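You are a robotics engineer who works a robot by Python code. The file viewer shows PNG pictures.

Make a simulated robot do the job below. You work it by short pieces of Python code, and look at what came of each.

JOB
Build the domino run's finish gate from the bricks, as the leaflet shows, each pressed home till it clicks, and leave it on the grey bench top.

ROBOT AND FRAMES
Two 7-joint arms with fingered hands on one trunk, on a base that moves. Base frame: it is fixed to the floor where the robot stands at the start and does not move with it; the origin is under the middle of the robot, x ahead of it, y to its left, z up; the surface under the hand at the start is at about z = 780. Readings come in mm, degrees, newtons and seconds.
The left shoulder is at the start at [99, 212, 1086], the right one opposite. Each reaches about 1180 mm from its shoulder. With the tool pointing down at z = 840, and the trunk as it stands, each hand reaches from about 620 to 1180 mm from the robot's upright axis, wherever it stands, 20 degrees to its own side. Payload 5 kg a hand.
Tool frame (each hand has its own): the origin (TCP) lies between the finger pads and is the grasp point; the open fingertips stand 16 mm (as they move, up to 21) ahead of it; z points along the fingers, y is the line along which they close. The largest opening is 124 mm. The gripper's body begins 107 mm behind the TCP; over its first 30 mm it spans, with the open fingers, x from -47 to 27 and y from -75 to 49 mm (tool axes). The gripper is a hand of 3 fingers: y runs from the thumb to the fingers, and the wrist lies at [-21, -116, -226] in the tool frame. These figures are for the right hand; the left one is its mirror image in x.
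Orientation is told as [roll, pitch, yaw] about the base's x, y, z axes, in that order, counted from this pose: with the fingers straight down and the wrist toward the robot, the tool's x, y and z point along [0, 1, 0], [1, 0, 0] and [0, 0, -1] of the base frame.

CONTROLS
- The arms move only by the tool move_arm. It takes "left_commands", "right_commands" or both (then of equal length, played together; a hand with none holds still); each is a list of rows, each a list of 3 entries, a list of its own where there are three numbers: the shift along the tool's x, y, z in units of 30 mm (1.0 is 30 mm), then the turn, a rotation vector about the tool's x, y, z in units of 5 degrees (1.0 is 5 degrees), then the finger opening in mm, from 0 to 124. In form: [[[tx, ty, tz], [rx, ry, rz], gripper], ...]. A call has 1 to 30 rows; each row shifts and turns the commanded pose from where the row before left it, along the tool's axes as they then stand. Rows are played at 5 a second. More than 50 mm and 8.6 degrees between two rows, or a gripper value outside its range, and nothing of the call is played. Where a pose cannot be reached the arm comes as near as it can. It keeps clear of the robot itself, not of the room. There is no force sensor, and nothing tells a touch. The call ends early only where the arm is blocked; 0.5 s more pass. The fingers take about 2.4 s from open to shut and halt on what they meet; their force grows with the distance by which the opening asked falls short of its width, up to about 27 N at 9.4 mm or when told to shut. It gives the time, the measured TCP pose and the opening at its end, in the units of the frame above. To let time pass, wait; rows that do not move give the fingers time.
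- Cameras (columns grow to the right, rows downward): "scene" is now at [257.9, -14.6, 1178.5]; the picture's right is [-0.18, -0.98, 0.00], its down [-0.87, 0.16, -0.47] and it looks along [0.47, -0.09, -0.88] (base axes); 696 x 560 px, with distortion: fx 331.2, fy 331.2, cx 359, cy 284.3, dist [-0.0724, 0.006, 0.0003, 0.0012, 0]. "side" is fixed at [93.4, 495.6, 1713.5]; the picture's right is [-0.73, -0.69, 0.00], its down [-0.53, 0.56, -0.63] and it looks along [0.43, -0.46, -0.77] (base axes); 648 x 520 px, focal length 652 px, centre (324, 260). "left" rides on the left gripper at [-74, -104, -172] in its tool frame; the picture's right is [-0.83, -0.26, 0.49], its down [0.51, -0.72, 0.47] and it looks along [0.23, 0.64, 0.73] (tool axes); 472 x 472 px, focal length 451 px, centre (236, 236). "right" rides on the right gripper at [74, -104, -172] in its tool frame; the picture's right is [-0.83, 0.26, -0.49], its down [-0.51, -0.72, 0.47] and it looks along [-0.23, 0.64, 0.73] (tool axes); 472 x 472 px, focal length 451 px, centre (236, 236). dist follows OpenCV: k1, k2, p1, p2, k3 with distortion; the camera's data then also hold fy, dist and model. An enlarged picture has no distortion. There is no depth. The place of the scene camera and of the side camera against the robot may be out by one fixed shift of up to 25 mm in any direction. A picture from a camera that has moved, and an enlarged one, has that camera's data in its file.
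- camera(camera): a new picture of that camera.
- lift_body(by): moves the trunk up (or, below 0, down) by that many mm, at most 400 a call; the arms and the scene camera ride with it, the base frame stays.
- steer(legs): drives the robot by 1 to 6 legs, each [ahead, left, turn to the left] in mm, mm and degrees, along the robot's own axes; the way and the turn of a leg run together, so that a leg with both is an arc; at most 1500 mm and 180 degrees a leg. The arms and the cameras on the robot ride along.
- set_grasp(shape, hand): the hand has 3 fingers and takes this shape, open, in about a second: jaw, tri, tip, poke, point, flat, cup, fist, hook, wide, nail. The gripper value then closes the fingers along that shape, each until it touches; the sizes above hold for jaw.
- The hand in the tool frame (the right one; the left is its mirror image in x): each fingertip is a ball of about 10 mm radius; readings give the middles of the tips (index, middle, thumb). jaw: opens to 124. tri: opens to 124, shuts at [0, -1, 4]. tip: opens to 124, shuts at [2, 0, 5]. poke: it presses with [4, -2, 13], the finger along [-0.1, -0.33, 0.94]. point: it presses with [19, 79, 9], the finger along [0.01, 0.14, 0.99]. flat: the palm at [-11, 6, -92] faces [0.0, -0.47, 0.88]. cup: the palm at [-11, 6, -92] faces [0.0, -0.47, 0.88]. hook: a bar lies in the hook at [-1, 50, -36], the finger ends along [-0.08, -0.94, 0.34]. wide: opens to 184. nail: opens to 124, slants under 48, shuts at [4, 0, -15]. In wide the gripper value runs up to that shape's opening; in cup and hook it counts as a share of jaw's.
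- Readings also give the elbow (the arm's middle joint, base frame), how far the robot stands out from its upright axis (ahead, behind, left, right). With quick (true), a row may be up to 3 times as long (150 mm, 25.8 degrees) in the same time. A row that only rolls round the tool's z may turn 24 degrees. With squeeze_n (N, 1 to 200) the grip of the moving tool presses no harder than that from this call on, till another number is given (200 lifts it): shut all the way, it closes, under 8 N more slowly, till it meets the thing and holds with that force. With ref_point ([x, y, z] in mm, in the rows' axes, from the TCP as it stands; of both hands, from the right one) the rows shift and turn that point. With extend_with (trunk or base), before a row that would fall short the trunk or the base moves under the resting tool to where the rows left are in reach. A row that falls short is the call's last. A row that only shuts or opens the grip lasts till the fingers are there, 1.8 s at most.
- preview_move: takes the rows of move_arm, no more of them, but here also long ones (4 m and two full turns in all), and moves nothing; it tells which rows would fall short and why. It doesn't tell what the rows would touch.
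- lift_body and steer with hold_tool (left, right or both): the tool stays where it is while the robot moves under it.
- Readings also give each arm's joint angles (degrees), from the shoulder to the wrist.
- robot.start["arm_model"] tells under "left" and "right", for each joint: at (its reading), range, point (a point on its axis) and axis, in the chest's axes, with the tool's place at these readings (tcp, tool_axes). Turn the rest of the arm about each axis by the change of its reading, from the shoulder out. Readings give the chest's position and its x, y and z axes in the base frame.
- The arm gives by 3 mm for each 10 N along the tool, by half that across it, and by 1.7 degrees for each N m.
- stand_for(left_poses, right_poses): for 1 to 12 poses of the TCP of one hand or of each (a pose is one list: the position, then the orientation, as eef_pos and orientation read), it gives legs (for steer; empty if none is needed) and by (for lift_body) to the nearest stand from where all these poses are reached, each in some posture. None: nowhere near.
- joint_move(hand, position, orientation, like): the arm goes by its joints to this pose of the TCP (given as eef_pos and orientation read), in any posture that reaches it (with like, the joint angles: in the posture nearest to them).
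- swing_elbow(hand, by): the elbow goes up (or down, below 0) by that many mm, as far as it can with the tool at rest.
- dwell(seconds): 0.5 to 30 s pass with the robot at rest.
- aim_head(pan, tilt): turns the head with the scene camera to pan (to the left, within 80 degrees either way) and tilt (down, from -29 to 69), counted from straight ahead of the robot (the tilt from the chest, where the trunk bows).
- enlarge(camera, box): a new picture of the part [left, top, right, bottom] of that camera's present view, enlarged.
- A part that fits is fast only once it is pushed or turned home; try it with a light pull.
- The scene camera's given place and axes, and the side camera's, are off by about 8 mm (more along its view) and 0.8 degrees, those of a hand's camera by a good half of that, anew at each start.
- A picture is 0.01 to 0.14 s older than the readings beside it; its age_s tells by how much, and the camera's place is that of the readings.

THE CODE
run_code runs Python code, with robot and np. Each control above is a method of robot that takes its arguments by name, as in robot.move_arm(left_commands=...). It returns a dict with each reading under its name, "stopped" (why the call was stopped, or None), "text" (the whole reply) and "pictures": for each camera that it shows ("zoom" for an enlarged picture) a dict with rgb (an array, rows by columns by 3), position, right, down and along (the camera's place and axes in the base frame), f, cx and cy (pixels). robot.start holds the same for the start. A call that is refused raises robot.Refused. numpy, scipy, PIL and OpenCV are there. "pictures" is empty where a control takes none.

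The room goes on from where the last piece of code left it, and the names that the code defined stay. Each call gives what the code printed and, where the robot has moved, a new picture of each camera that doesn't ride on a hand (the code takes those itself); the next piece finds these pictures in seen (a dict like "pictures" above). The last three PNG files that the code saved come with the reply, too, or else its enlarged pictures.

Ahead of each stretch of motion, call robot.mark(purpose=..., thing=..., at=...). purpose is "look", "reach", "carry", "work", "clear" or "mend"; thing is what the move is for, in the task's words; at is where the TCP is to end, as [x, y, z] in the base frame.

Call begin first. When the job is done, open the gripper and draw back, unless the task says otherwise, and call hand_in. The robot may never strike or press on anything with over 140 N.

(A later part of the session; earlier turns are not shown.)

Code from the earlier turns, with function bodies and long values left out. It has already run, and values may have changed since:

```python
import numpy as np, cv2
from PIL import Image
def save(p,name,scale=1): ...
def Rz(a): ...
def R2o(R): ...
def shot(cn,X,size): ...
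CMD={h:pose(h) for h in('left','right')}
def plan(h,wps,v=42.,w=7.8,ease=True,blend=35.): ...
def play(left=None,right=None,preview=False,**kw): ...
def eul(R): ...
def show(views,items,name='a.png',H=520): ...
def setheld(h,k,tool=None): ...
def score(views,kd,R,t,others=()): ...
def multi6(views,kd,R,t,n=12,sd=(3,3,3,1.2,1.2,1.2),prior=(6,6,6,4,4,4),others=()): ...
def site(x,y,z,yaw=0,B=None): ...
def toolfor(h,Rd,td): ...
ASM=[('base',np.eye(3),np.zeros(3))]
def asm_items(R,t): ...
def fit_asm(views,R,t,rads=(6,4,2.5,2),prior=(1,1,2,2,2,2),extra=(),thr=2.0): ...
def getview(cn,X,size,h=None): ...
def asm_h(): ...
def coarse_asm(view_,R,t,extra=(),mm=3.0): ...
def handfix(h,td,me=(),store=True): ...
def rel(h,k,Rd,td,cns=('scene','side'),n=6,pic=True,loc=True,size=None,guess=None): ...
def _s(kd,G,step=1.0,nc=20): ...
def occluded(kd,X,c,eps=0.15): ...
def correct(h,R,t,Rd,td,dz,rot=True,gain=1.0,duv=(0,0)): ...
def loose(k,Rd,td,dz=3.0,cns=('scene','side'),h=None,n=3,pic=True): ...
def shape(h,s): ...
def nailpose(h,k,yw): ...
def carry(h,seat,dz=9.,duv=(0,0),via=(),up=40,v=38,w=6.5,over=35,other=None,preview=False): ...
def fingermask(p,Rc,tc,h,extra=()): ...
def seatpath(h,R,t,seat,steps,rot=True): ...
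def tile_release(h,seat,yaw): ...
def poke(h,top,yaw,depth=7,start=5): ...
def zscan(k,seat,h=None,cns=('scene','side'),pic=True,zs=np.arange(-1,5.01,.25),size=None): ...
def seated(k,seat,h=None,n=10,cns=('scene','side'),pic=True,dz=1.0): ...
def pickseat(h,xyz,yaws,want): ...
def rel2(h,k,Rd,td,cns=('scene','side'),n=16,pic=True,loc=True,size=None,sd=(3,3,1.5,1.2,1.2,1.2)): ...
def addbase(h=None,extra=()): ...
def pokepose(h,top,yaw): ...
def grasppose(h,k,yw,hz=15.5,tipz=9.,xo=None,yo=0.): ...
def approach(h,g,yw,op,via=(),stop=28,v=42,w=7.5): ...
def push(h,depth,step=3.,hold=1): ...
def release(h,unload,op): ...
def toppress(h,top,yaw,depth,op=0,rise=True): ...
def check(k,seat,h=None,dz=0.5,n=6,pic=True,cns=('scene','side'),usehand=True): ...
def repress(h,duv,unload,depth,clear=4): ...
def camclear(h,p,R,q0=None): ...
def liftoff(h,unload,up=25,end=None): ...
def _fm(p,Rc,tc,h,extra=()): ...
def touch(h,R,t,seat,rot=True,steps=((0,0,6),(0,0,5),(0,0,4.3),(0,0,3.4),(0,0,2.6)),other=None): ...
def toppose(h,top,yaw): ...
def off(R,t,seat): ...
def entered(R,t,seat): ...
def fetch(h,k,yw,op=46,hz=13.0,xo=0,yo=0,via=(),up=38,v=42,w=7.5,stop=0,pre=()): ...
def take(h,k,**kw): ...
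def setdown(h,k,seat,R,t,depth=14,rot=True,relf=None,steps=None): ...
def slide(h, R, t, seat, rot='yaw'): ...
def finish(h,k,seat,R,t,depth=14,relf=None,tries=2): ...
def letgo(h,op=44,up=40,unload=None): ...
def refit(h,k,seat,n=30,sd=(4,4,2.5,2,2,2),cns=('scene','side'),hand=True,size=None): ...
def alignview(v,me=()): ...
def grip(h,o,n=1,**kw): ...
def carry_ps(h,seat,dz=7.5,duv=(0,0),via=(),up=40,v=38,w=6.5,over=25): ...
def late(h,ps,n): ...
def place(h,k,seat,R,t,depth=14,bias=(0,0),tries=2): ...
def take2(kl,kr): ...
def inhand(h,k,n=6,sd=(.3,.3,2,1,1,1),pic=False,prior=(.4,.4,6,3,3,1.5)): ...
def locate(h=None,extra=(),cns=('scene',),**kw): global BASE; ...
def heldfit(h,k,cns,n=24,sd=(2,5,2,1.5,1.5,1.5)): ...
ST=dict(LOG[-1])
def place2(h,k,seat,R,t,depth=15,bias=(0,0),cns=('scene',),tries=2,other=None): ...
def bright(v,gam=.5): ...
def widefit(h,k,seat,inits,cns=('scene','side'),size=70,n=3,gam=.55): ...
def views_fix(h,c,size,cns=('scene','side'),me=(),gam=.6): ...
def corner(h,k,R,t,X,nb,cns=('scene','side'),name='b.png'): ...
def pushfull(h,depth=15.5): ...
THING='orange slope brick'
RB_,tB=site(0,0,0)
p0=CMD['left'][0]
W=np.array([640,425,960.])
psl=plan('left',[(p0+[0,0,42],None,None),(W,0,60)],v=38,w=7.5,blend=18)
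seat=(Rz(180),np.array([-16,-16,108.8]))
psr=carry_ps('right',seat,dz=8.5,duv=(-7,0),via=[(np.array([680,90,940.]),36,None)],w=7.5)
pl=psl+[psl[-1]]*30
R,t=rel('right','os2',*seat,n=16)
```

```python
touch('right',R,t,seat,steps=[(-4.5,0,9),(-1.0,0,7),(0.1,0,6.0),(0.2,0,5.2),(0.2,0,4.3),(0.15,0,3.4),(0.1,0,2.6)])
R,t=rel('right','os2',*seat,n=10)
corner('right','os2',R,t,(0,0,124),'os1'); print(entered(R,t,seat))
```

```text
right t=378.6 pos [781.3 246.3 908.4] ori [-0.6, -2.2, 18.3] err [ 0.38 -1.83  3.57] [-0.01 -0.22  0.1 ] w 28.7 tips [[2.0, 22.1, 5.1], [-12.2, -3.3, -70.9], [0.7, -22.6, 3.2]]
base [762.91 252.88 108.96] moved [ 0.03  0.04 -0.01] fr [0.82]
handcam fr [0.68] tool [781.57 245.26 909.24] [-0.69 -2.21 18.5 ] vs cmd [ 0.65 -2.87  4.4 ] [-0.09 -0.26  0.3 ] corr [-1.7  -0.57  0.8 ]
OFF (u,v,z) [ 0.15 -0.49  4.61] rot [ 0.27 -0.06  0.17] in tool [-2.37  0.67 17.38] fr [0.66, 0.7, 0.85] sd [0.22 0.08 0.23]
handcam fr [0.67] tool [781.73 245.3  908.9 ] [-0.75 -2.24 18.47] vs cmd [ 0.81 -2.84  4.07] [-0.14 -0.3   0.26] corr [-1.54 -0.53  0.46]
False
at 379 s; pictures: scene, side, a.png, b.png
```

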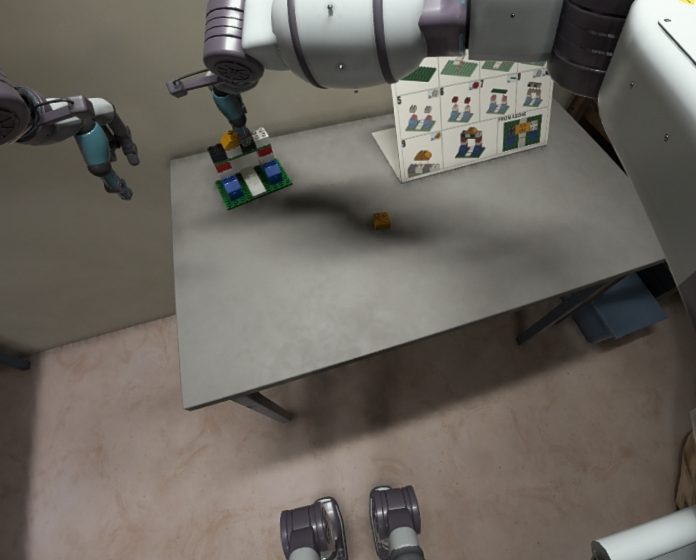

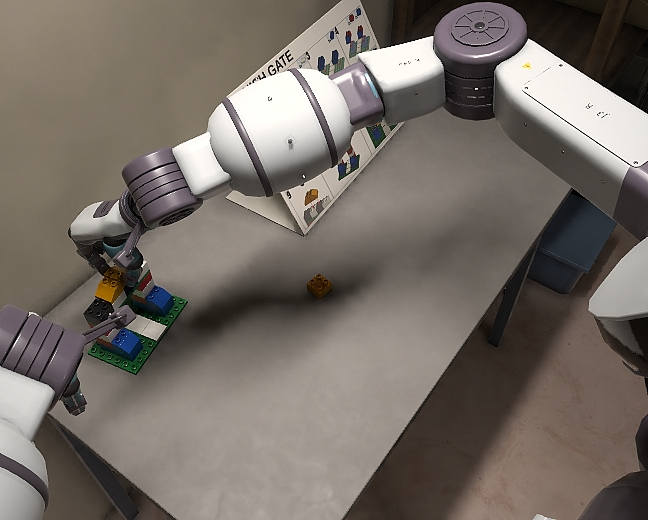

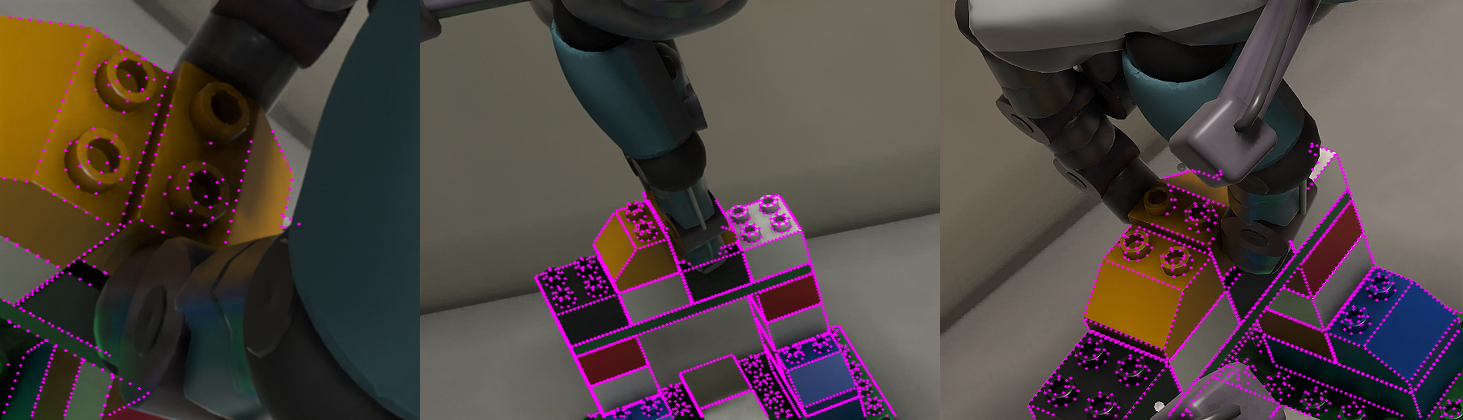

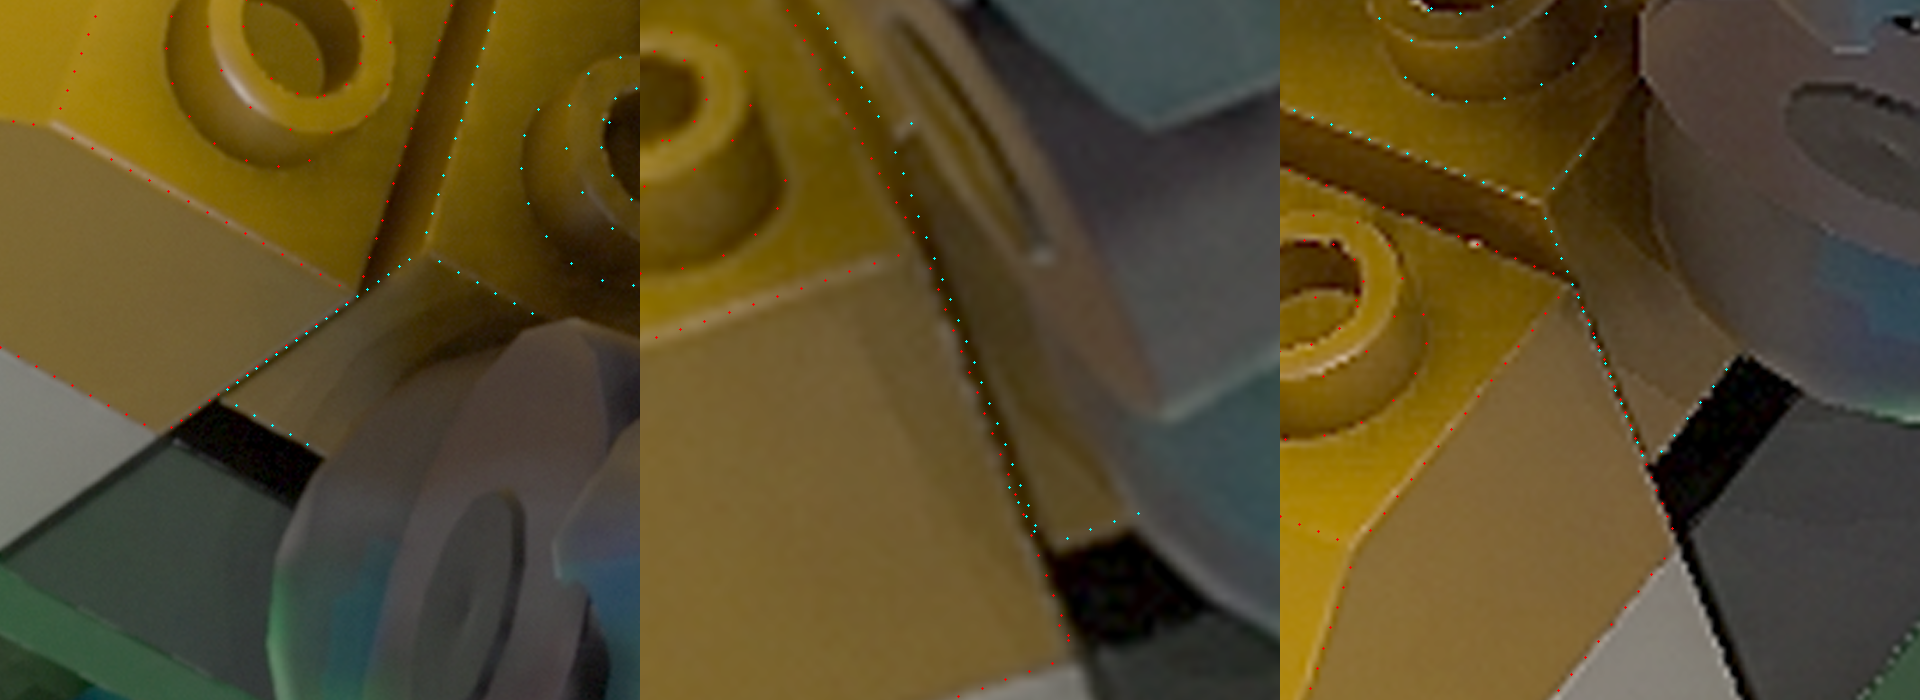

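```python
p0,R0c=CMD['right']; RB_,tB=site(0,0,0); du=RB_@np.array([-0.15,0.7,0])
ps=[(p0+du*.6+[0,0,1.3],R0c,0),(p0+du+[0,0,1.1],R0c,0),(p0+du+[0,0,.4],R0c,0),(p0+du+[0,0,-.3],R0c,0)]
robot.mark(purpose='carry',thing=THING,at=ps[-1][0].round(1).tolist()); play(right=ps)
R,t=rel('right','os2',*seat,n=10,pic=False)
corner('right','os2',R,t,(0,0,124),'os1'); print(entered(R,t,seat))
```

```text
right t=379.5 pos [781.2 246.3 908.3] ori [-0.6, -2.2, 18.3] err [ 0.9  -1.47  3.77] [-0.01 -0.22  0.1 ] w 28.4 tips [[0.6, 24.6, 4.8], [-12.2, -3.3, -70.9], [0.7, -22.6, 3.2]]
base [763.01 252.88 108.96] moved [ 0.1 -0.   0. ] fr [0.83]
handcam fr [0.67] tool [781.69 245.29 908.92] [-0.69 -2.2  18.5 ] vs cmd [ 1.38 -2.47  4.39] [-0.1  -0.25  0.3 ] corr [-1.55 -0.51  0.6 ]
OFF (u,v,z) [ 0.16 -0.46  4.5 ] rot [ 0.71 -0.01  0.26] in tool [-2.38  0.63 17.18] fr [0.66, 0.67, 0.75] sd [0.23 0.08 0.23]
handcam fr [0.67] tool [781.85 245.33 908.62] [-0.78 -2.2  18.44] vs cmd [ 1.54 -2.43  4.08] [-0.18 -0.28  0.24] corr [-1.39 -0.46  0.29]
False
at 379 s; pictures: scene, side, b.png
```

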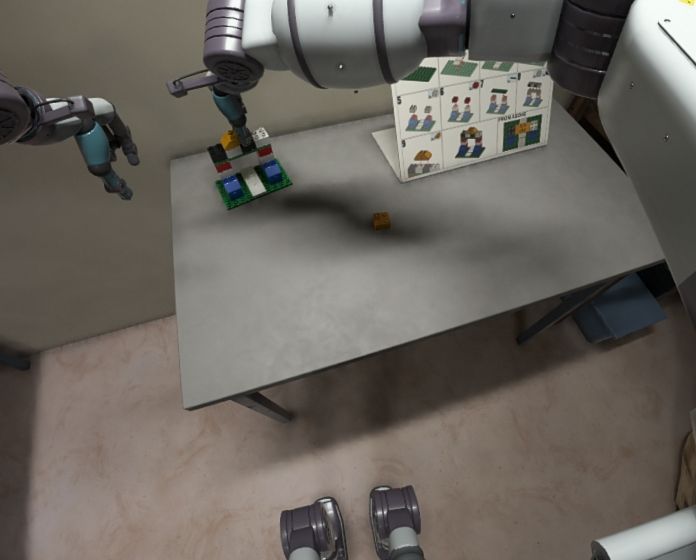

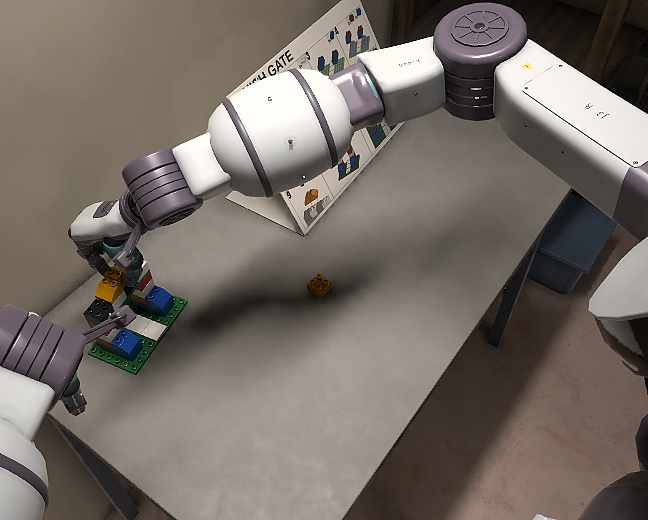

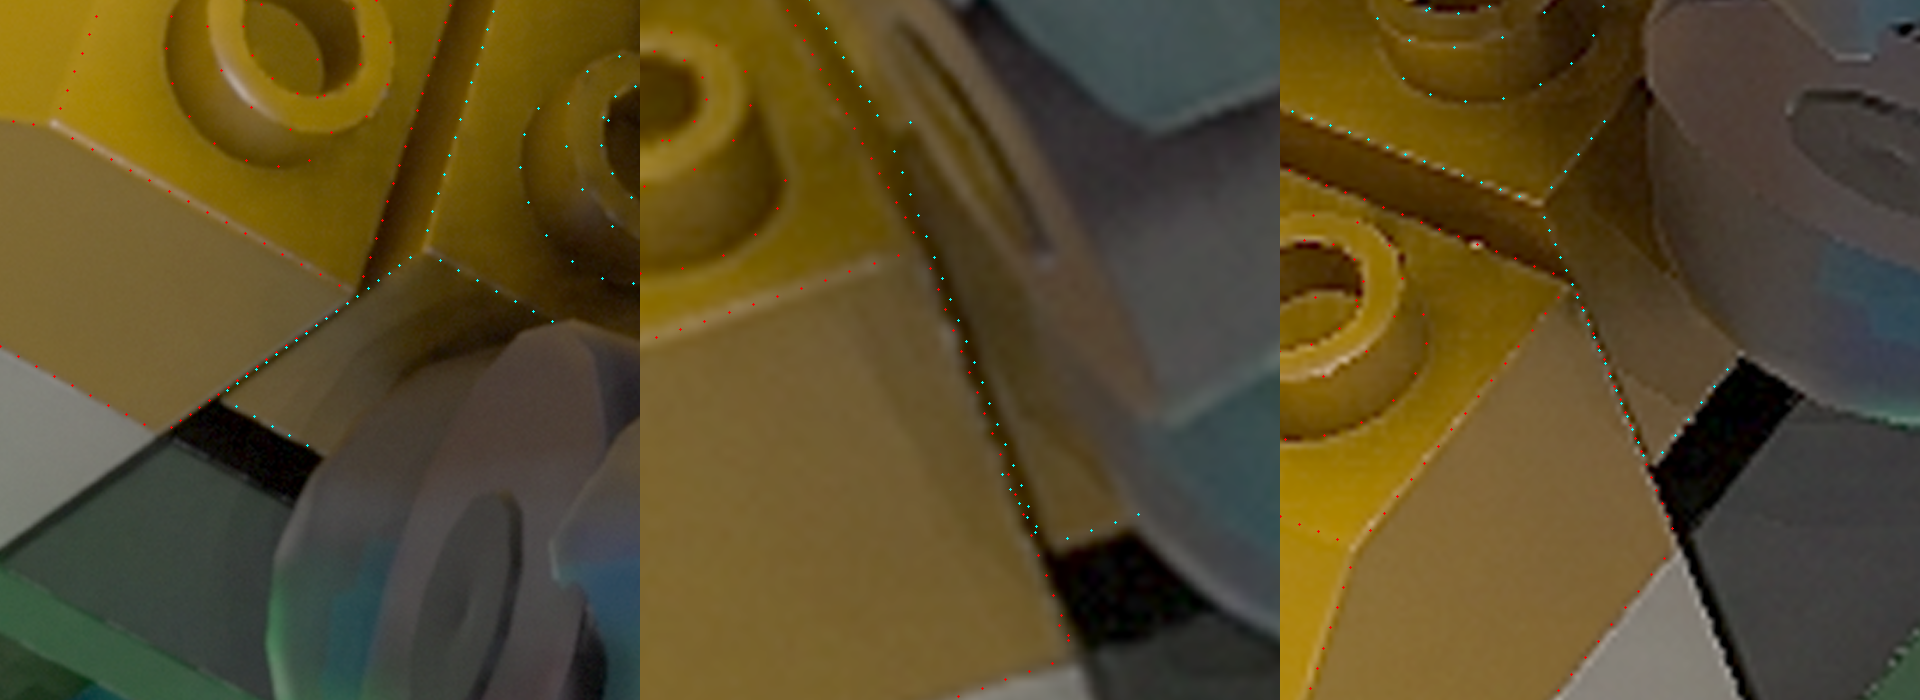

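```python
p0,R0c=CMD['right']; du=RB_@np.array([-0.1,0.65,0])
ps=[(p0+du*.5+[0,0,2.0],R0c,0),(p0+du+[0,0,2.4],R0c,0),(p0+du+[0,0,1.6],R0c,0),(p0+du+[0,0,.7],R0c,0),(p0+du+[0,0,0],R0c,0)]
robot.mark(purpose='carry',thing=THING,at=ps[-1][0].round(1).tolist()); play(right=ps)
R,t=rel('right','os2',*seat,n=10,pic=False)
corner('right','os2',R,t,(0,0,124),'os1'); print(entered(R,t,seat))
```

```text
right t=380.7 pos [779.5 246.  908.4] ori [-0.6, -2.2, 18.3] err [-0.22 -1.46  3.87] [-0.01 -0.22  0.1 ] w 27.7 tips [[0.6, 24.6, 4.8], [-12.2, -3.3, -70.9], [0.7, -22.6, 3.2]]
base [762.54 252.71 108.83] moved [-0.47 -0.16 -0.13] fr [0.82]
handcam fr [0.68] tool [780.28 244.65 908.33] [-0.67 -2.23 18.49] vs cmd [ 0.56 -2.81  3.79] [-0.07 -0.27  0.29] corr [-0.98 -1.01 -0.58]
OFF (u,v,z) [0.22 0.64 4.13] rot [-0.32  0.72  0.19] in tool [-2.22  0.53 16.94] fr [0.73, 0.5, 0.83] sd [0.22 0.09 0.24]
handcam fr [0.68] tool [780.42 244.67 908.09] [-0.76 -2.25 18.47] vs cmd [ 0.7  -2.79  3.55] [-0.14 -0.31  0.27] corr [-0.84 -0.99 -0.82]
False
at 381 s; pictures: scene, side, b.png
```

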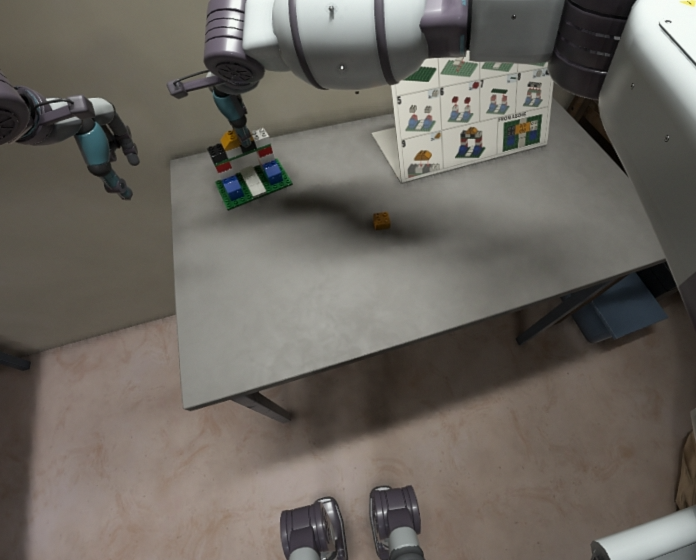

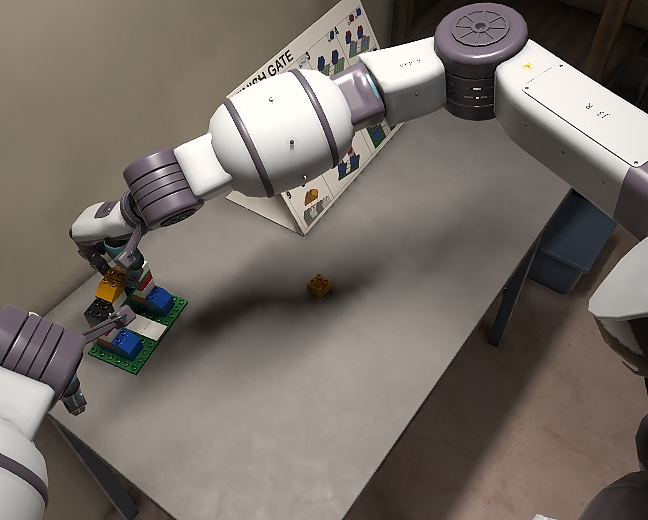

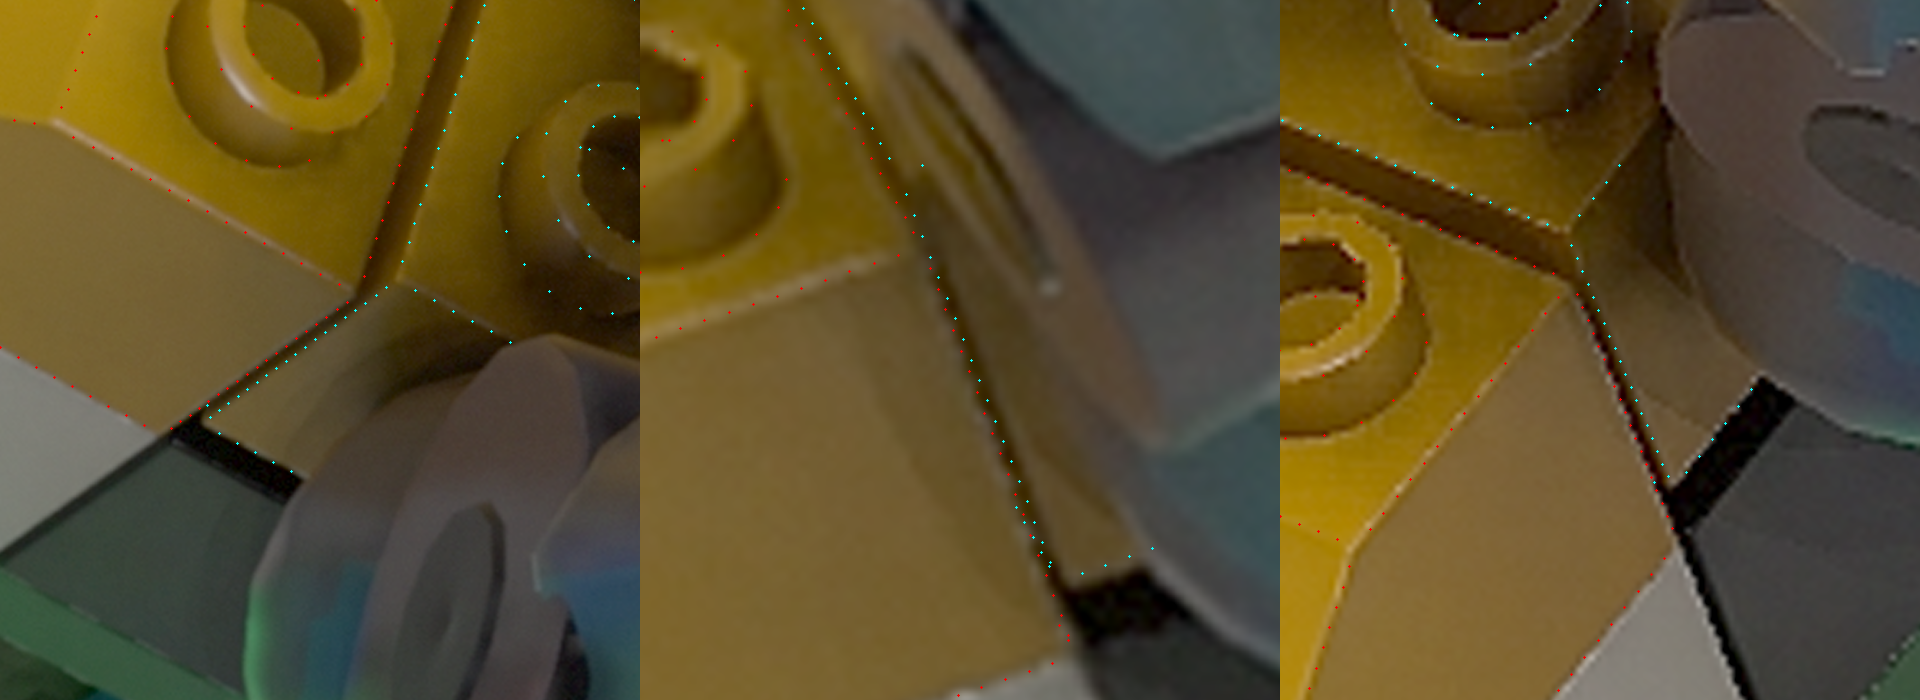

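```python
p0,R0c=CMD['right']; p0=p0+RB_@np.array([0,-0.3,0])
robot.mark(purpose='work',thing=THING,at=(p0-[0,0,0]).round(1).tolist())
play(right=[(p0-[0,0,d],R0c,0) for d in(0.7,1.5,4,7,10,13,15,15)],squeeze_n=200)
locate('right',[])
R,t=widefit('right','os2',seat,[((0,b,0),np.array([0,0,z])) for z in(0,1.3,2.6,4) for b in(-3,0,3)],n=2,gam=.7)
corner('right','os2',R,t,(0,0,120),'os1')
```

```text
right t=382.6 pos [781.8 243.7 904.6] ori [-0.6, -2.3, 17.9] err [ 1.79 -3.86 15.07] [ 0.02 -0.32 -0.3 ] w 26.9 tips [[3.6, 22.5, 5.1], [-12.2, -3.3, -70.9], [1.5, -21.8, 3.3]]
base [762.79 252.68 108.88] moved [ 0.25 -0.03  0.05] fr [0.81]
handcam fr [0.68] tool [782.09 242.48 903.64] [-0.57 -2.47 18.  ] vs cmd [ 2.08 -5.07 14.11] [ 0.1  -0.47 -0.2 ] corr [ 0.16 -1.15  0.67]
OFF [-0.13 -0.12 -0.  ] rot [ 0.16 -0.12  0.19] in tool [-0.05  0.46 16.37] {'sd': array([0.2 , 0.18, 0.17, 0.19, 0.09, 0.21]), 'fr': [0.8, 0.73, 0.83], 's': array([5.49, 5.16, 5.23])}
handcam fr [0.67] tool [782.2  242.52 903.43] [-0.63 -2.49 18.  ] vs cmd [ 2.19 -5.04 13.89] [ 0.05 -0.51 -0.2 ] corr [ 0.27 -1.11  0.45]
at 383 s; pictures: scene, side, a.png, b.png
```

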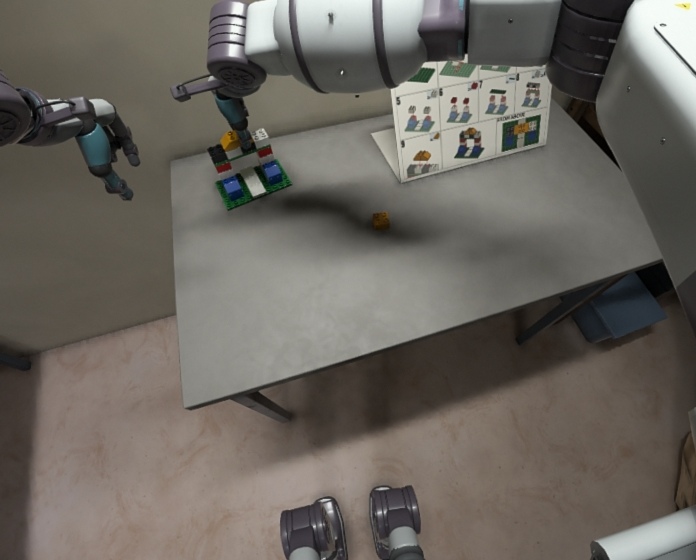

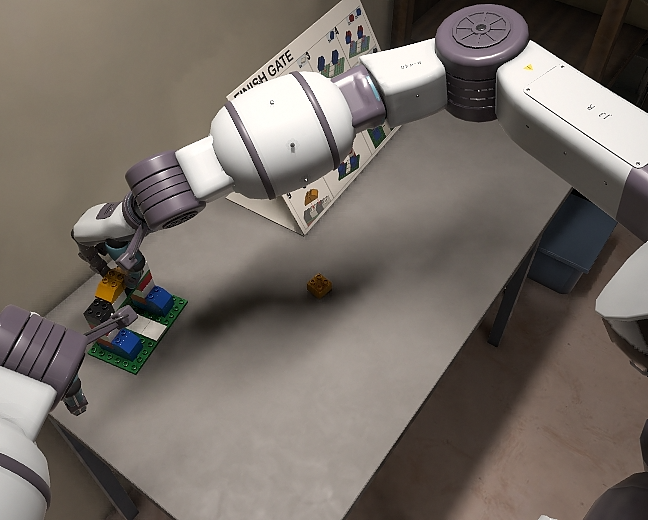

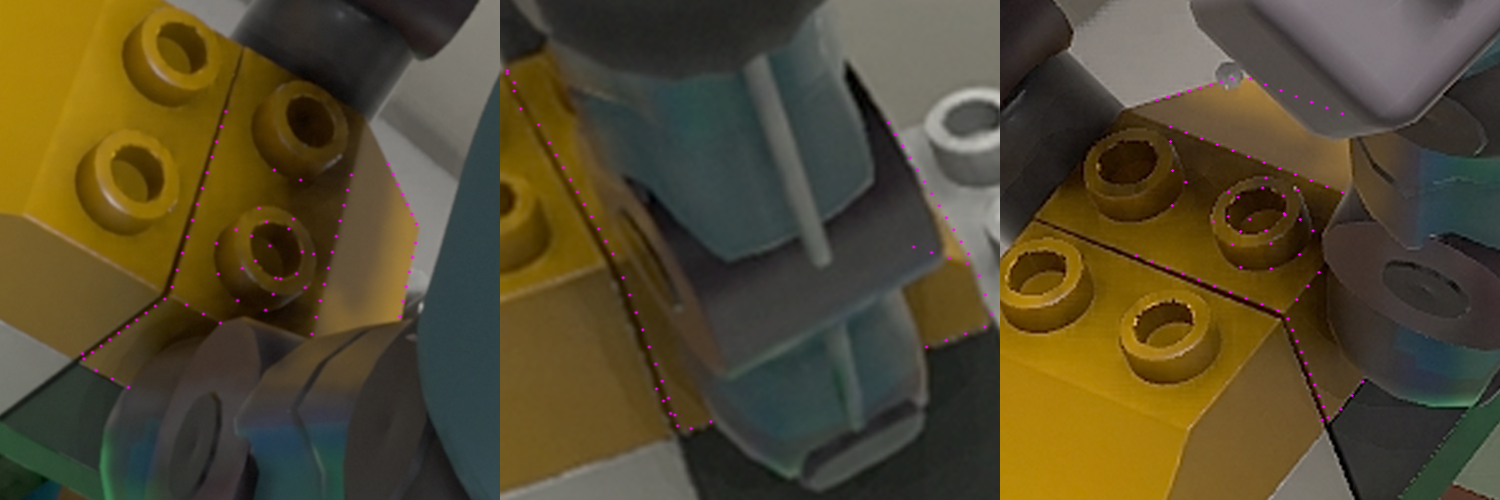

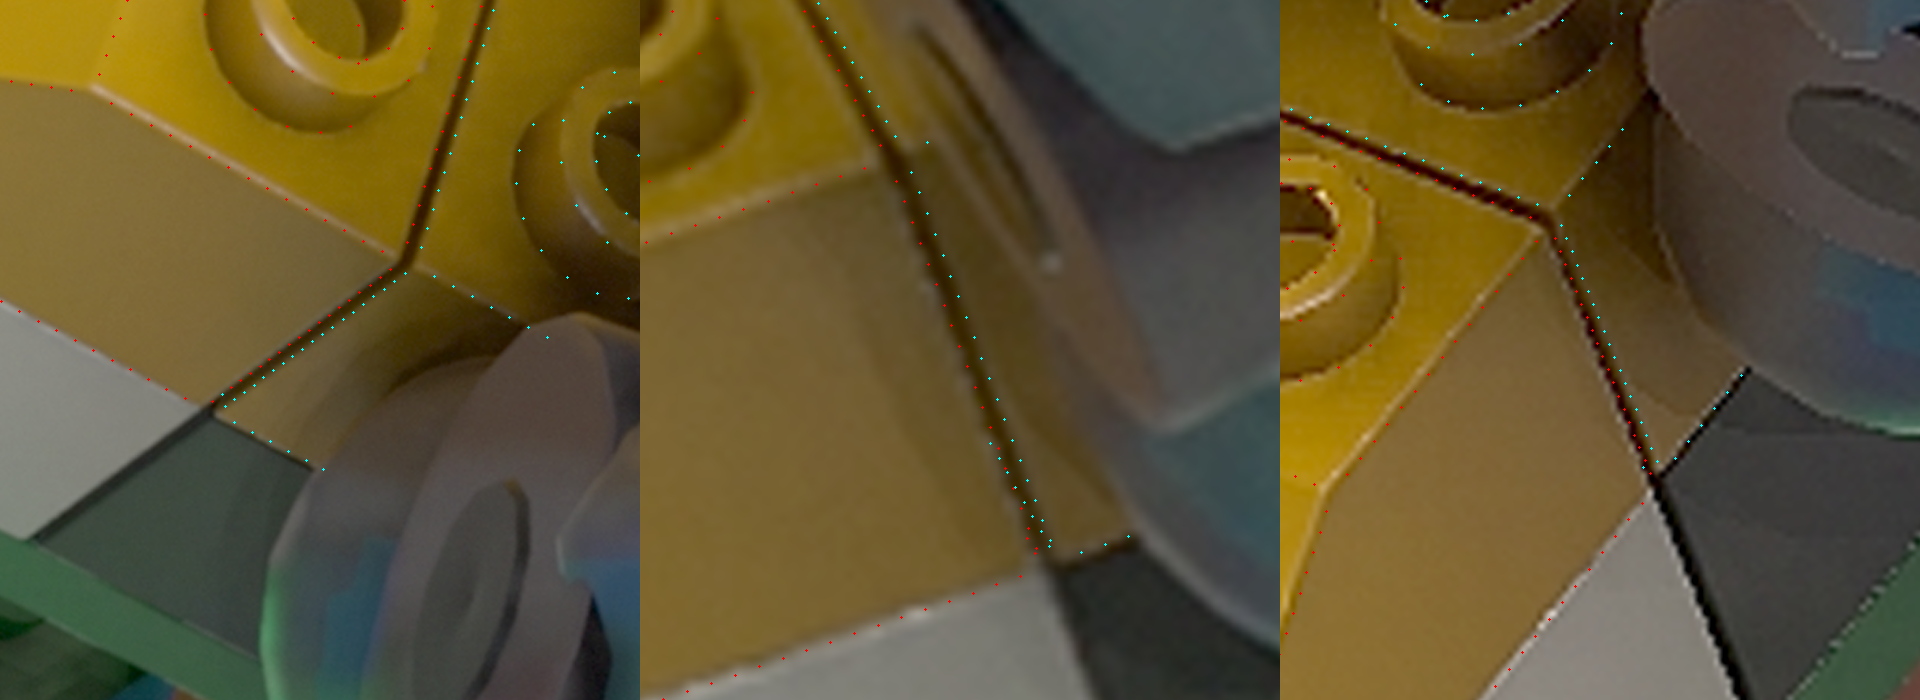

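```python
ASM.append(('os2',*seat))
p0,R0c=CMD['right']; s=np.array([0.6,-1.1,0])
E=np.array([620,-20,965.])
robot.mark(purpose='clear',thing='finish gate',at=E.tolist())
play(right=[(p0+[0,0,5]+s*.4,R0c,15),(p0+[0,0,9]+s*.8,R0c,23),(p0+[0,0,11.5]+s,R0c,29),(p0+[0,0,11.5]+s,R0c,46)])
print(ST['right_width'])
e,er=check('os2',seat,'right',dz=0,n=10)
```

```text
right t=384.6 pos [781.4 243.9 904.6] ori [-0.6, -2.1, 18.1] err [ 0.79 -2.56  3.57] [-0.04 -0.13 -0.1 ] w 43.1 tips [[0.2, 33.4, 4.4], [-12.7, -4.3, -56.7], [-0.3, -33.6, 4.3]]
43.1
base [763.   252.84 108.98] moved [0.21 0.16 0.1 ] fr [0.82]
handcam fr [0.68] tool [782.03 242.76 903.47] [-0.71 -2.17 18.23] vs cmd [ 1.43 -3.69  2.44] [-0.12 -0.23  0.03] corr [-0.5  -0.96  0.38]
SEAT os2 off [-0.34 -0.05 -0.12] rot [ 0.59  0.37 -0.07] fr [0.77, 0.85, 0.68]
at 385 s; pictures: scene, side, a.png
```

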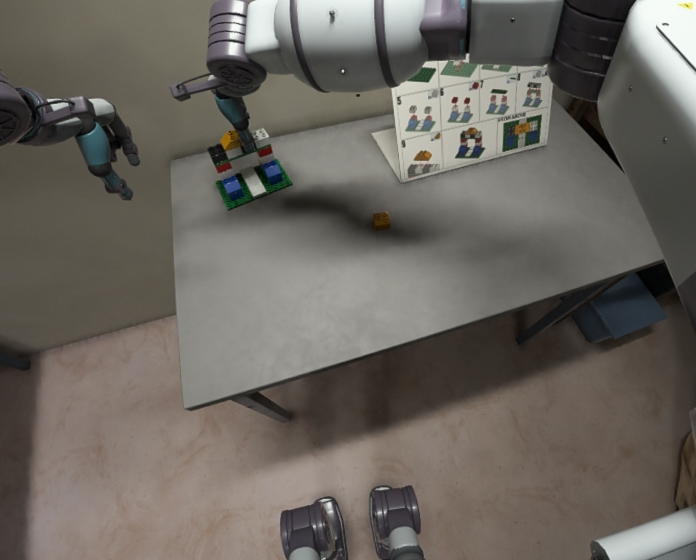

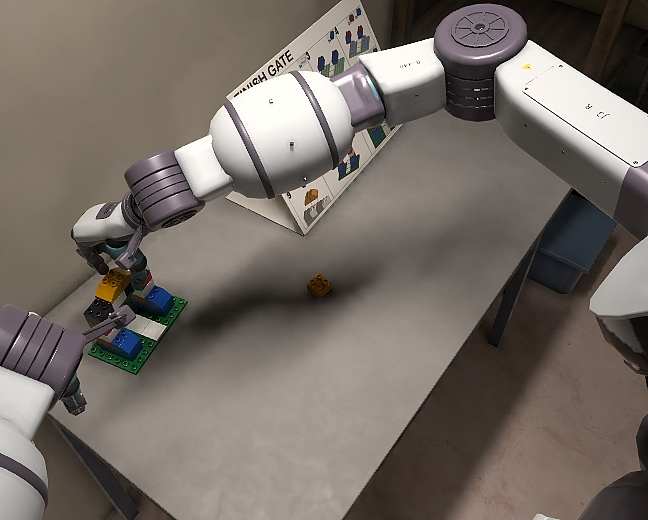

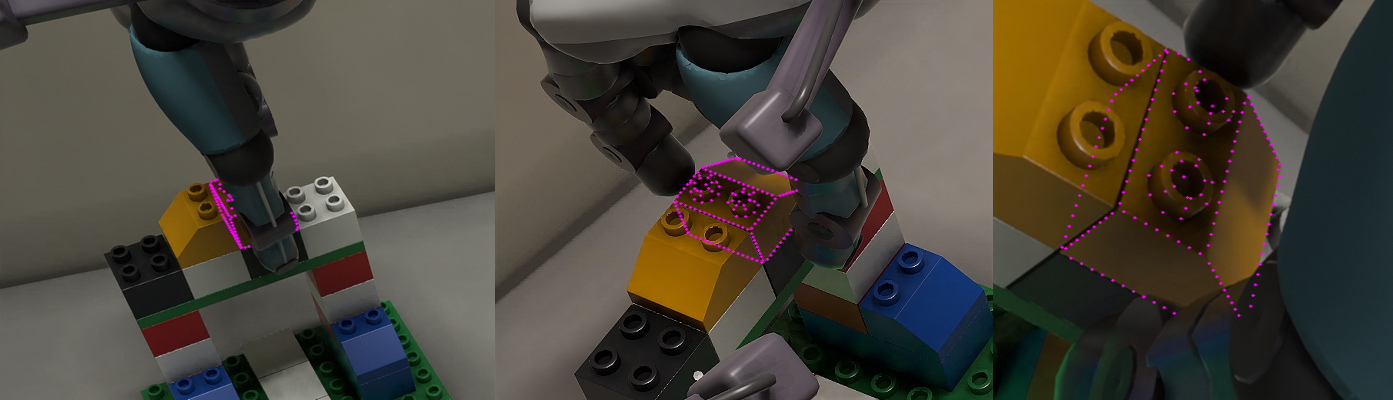

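```python
p0,R0c=CMD['right']
psr=plan('right',[(p0+[0,0,48],None,None),(E,5,70)],v=38,w=7.5,blend=16)
print(play(right=psr,preview=True)[:40]); RB_,tB=site(0,0,0); print([(RB_.T@(a[0]-tB)).round(0).tolist() for a in psr[:5]])
play(right=psr)
for a in ASM[1:]:
    try: check(a[0],a[1:],None,dz=0.3,n=4,pic=False)
    except Exception as ex: print(a[0],ex)
c=site(0,-5,65)[1]
p=shot('scene',c,190); save(p,'a.png',1.7)
p=shot('side',c,190); save(p,'b.png',1.7)
r=robot.enlarge(camera='scene',box=[430,105,555,170]); im=r['pictures']['zoom']['rgb']; Image.fromarray(im).resize((1200,1200*im.shape[0]//im.shape[1])).save('c.png')
```

```text
every row is in reach
right fingertips a
[[-12.0, -15.0, 143.0], [-19.0, -6.0, 170.0], [-42.0, 21.0, 173.0], [-66.0, 50.0, 175.0], [-90.0, 78.0, 177.0]]
right t=387.4 pos [622.  -22.3 965.7] ori [0.0, 0.1, 5.3] err [ 2.  -2.3  0.7] [-0.01  0.1   0.3 ] w 69.8 tips [[0.1, 44.0, 4.6], [-12.7, -4.3, -56.7], [0.1, -45.9, 3.0]]
base [762.86 252.95 108.97] moved [-0.14  0.1  -0.01] fr [0.84]
SEAT t1 off [0.01 1.86 1.25] rot [-0.58  0.44  0.23] fr [0.94, 0.22]
base [762.99 252.88 108.98] moved [ 0.13 -0.07  0.01] fr [0.84]
SEAT t2 off [-0.12  0.18 -0.05] rot [ 0.9   0.19 -0.18] fr [0.9, 0.75]
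base [762.86 252.95 108.97] moved [-0.13  0.07 -0.01] fr [0.84]
SEAT t3 off [-0.31 -0.01 -0.45] rot [ 0.56  0.07 -0.2 ] fr [0.99, 0.99]
base [762.99 252.88 108.98] moved [ 0.13 -0.07  0.  ] fr [0.84]
SEAT B1 off [0.05 0.4  0.25] rot [ 0.74 -0.49 -0.07] fr [0.91, 0.97]
base [762.86 252.95 108.98] moved [-0.14  0.07 -0.  ] fr [0.84]
SEAT B2 off [-0.1  -0.21  0.21] rot [-0.84 -0.29  0.11] fr [0.85, 0.92]
base [762.99 252.88 108.98] moved [ 0.13 -0.07  0.01] fr [0.84]
SEAT r1 off [-0.39  0.   -0.74] rot [ 0.91 -0.38  0.43] fr [0.81, 0.87]
base [762.86 252.95 108.98] moved [-0.13  0.07 -0.01] fr [0.84]
SEAT r2 off [-0.21  0.04 -0.35] rot [ 0.88 -0.95  0.68] fr [0.75, 0.96]
base [762.99 252.88 108.98] moved [ 0.13 -0.07  0.01] fr [0.84]
SEAT bs1 off [-0.08  0.61  0.15] rot [ 1.64 -0.07 -0.11] fr [0.95, 0.86]
base [762.86 252.95 108.98] moved [-0.13  0.07 -0.01] fr [0.83]
SEAT bs2 off [-0.11  0.52  0.31] rot [ 1.82 -0.03 -0.28] fr [0.93, 0.83]
base [762.99 252.88 108.98] moved [ 0.13 -0.07  0.  ] fr [0.84]
SEAT w1 off [-0.14  0.29 -0.05] rot [1.23 0.22 0.19] fr [0.84, 0.56]
base [762.86 252.95 108.98] moved [-0.13  0.07 -0.01] fr [0.83]
SEAT w2 off [-0.14  0.09  0.19] rot [0.65 0.07 0.01] fr [0.74, 0.91]
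base [762.99 252.88 108.98] moved [ 0.13 -0.07  0.01] fr [0.84]
SEAT r4 off [0.24 0.2  0.13] rot [ 0.77 -0.23  0.39] fr [0.95, 0.99]
base [762.86 252.95 108.98] moved [-0.13  0.07 -0.01] fr [0.84]
SEAT r3 off [-0.28  0.12 -0.03] rot [ 1.01 -0.05 -0.94] fr [0.98, 0.48]
base [762.99 252.88 108.98] moved [ 0.13 -0.07  0.01] fr [0.84]
SEAT lintel off [-0.01  0.1  -0.26] rot [ 1.44 -0.2   0.18] fr [0.96, 0.71]
base [762.86 252.95 108.98] moved [-0.13  0.07 -0.  ] fr [0.83]
SEAT w3 off [-0.16  0.02 -0.21] rot [ 1.19 -0.71 -0.46] fr [0.78, 0.91]
base [763.   252.88 108.98] moved [ 0.14 -0.07  0.01] fr [0.84]
SEAT k1 off [-0.09  0.29  0.32] rot [ 0.05  0.42 -0.12] fr [0.84, 0.78]
base [762.85 252.95 108.98] moved [-0.14  0.07 -0.01] fr [0.84]
SEAT k2 off [-1.26 -0.41 -0.12] rot [-0.14  2.28 -1.89] fr [0.76, 0.88]
base [762.99 252.88 108.98] moved [ 0.14 -0.07  0.  ] fr [0.84]
SEAT w4 off [0.25 0.22 0.26] rot [-0.03 -0.36  0.37] fr [0.92, 0.93]
base [762.86 252.95 108.98] moved [-0.14  0.07 -0.  ] fr [0.84]
SEAT os1 off [-0.27  0.03  0.22] rot [-0.07  0.8  -1.05] fr [0.91, 0.9]
base [762.99 252.88 108.98] moved [ 0.13 -0.07  0.  ] fr [0.84]
SEAT os2 off [-0.09  0.03  0.05] rot [0.09 0.01 0.31] fr [0.87, 0.93]
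at 387 s; pictures: scene, side, a.png, b.png, c.png
```

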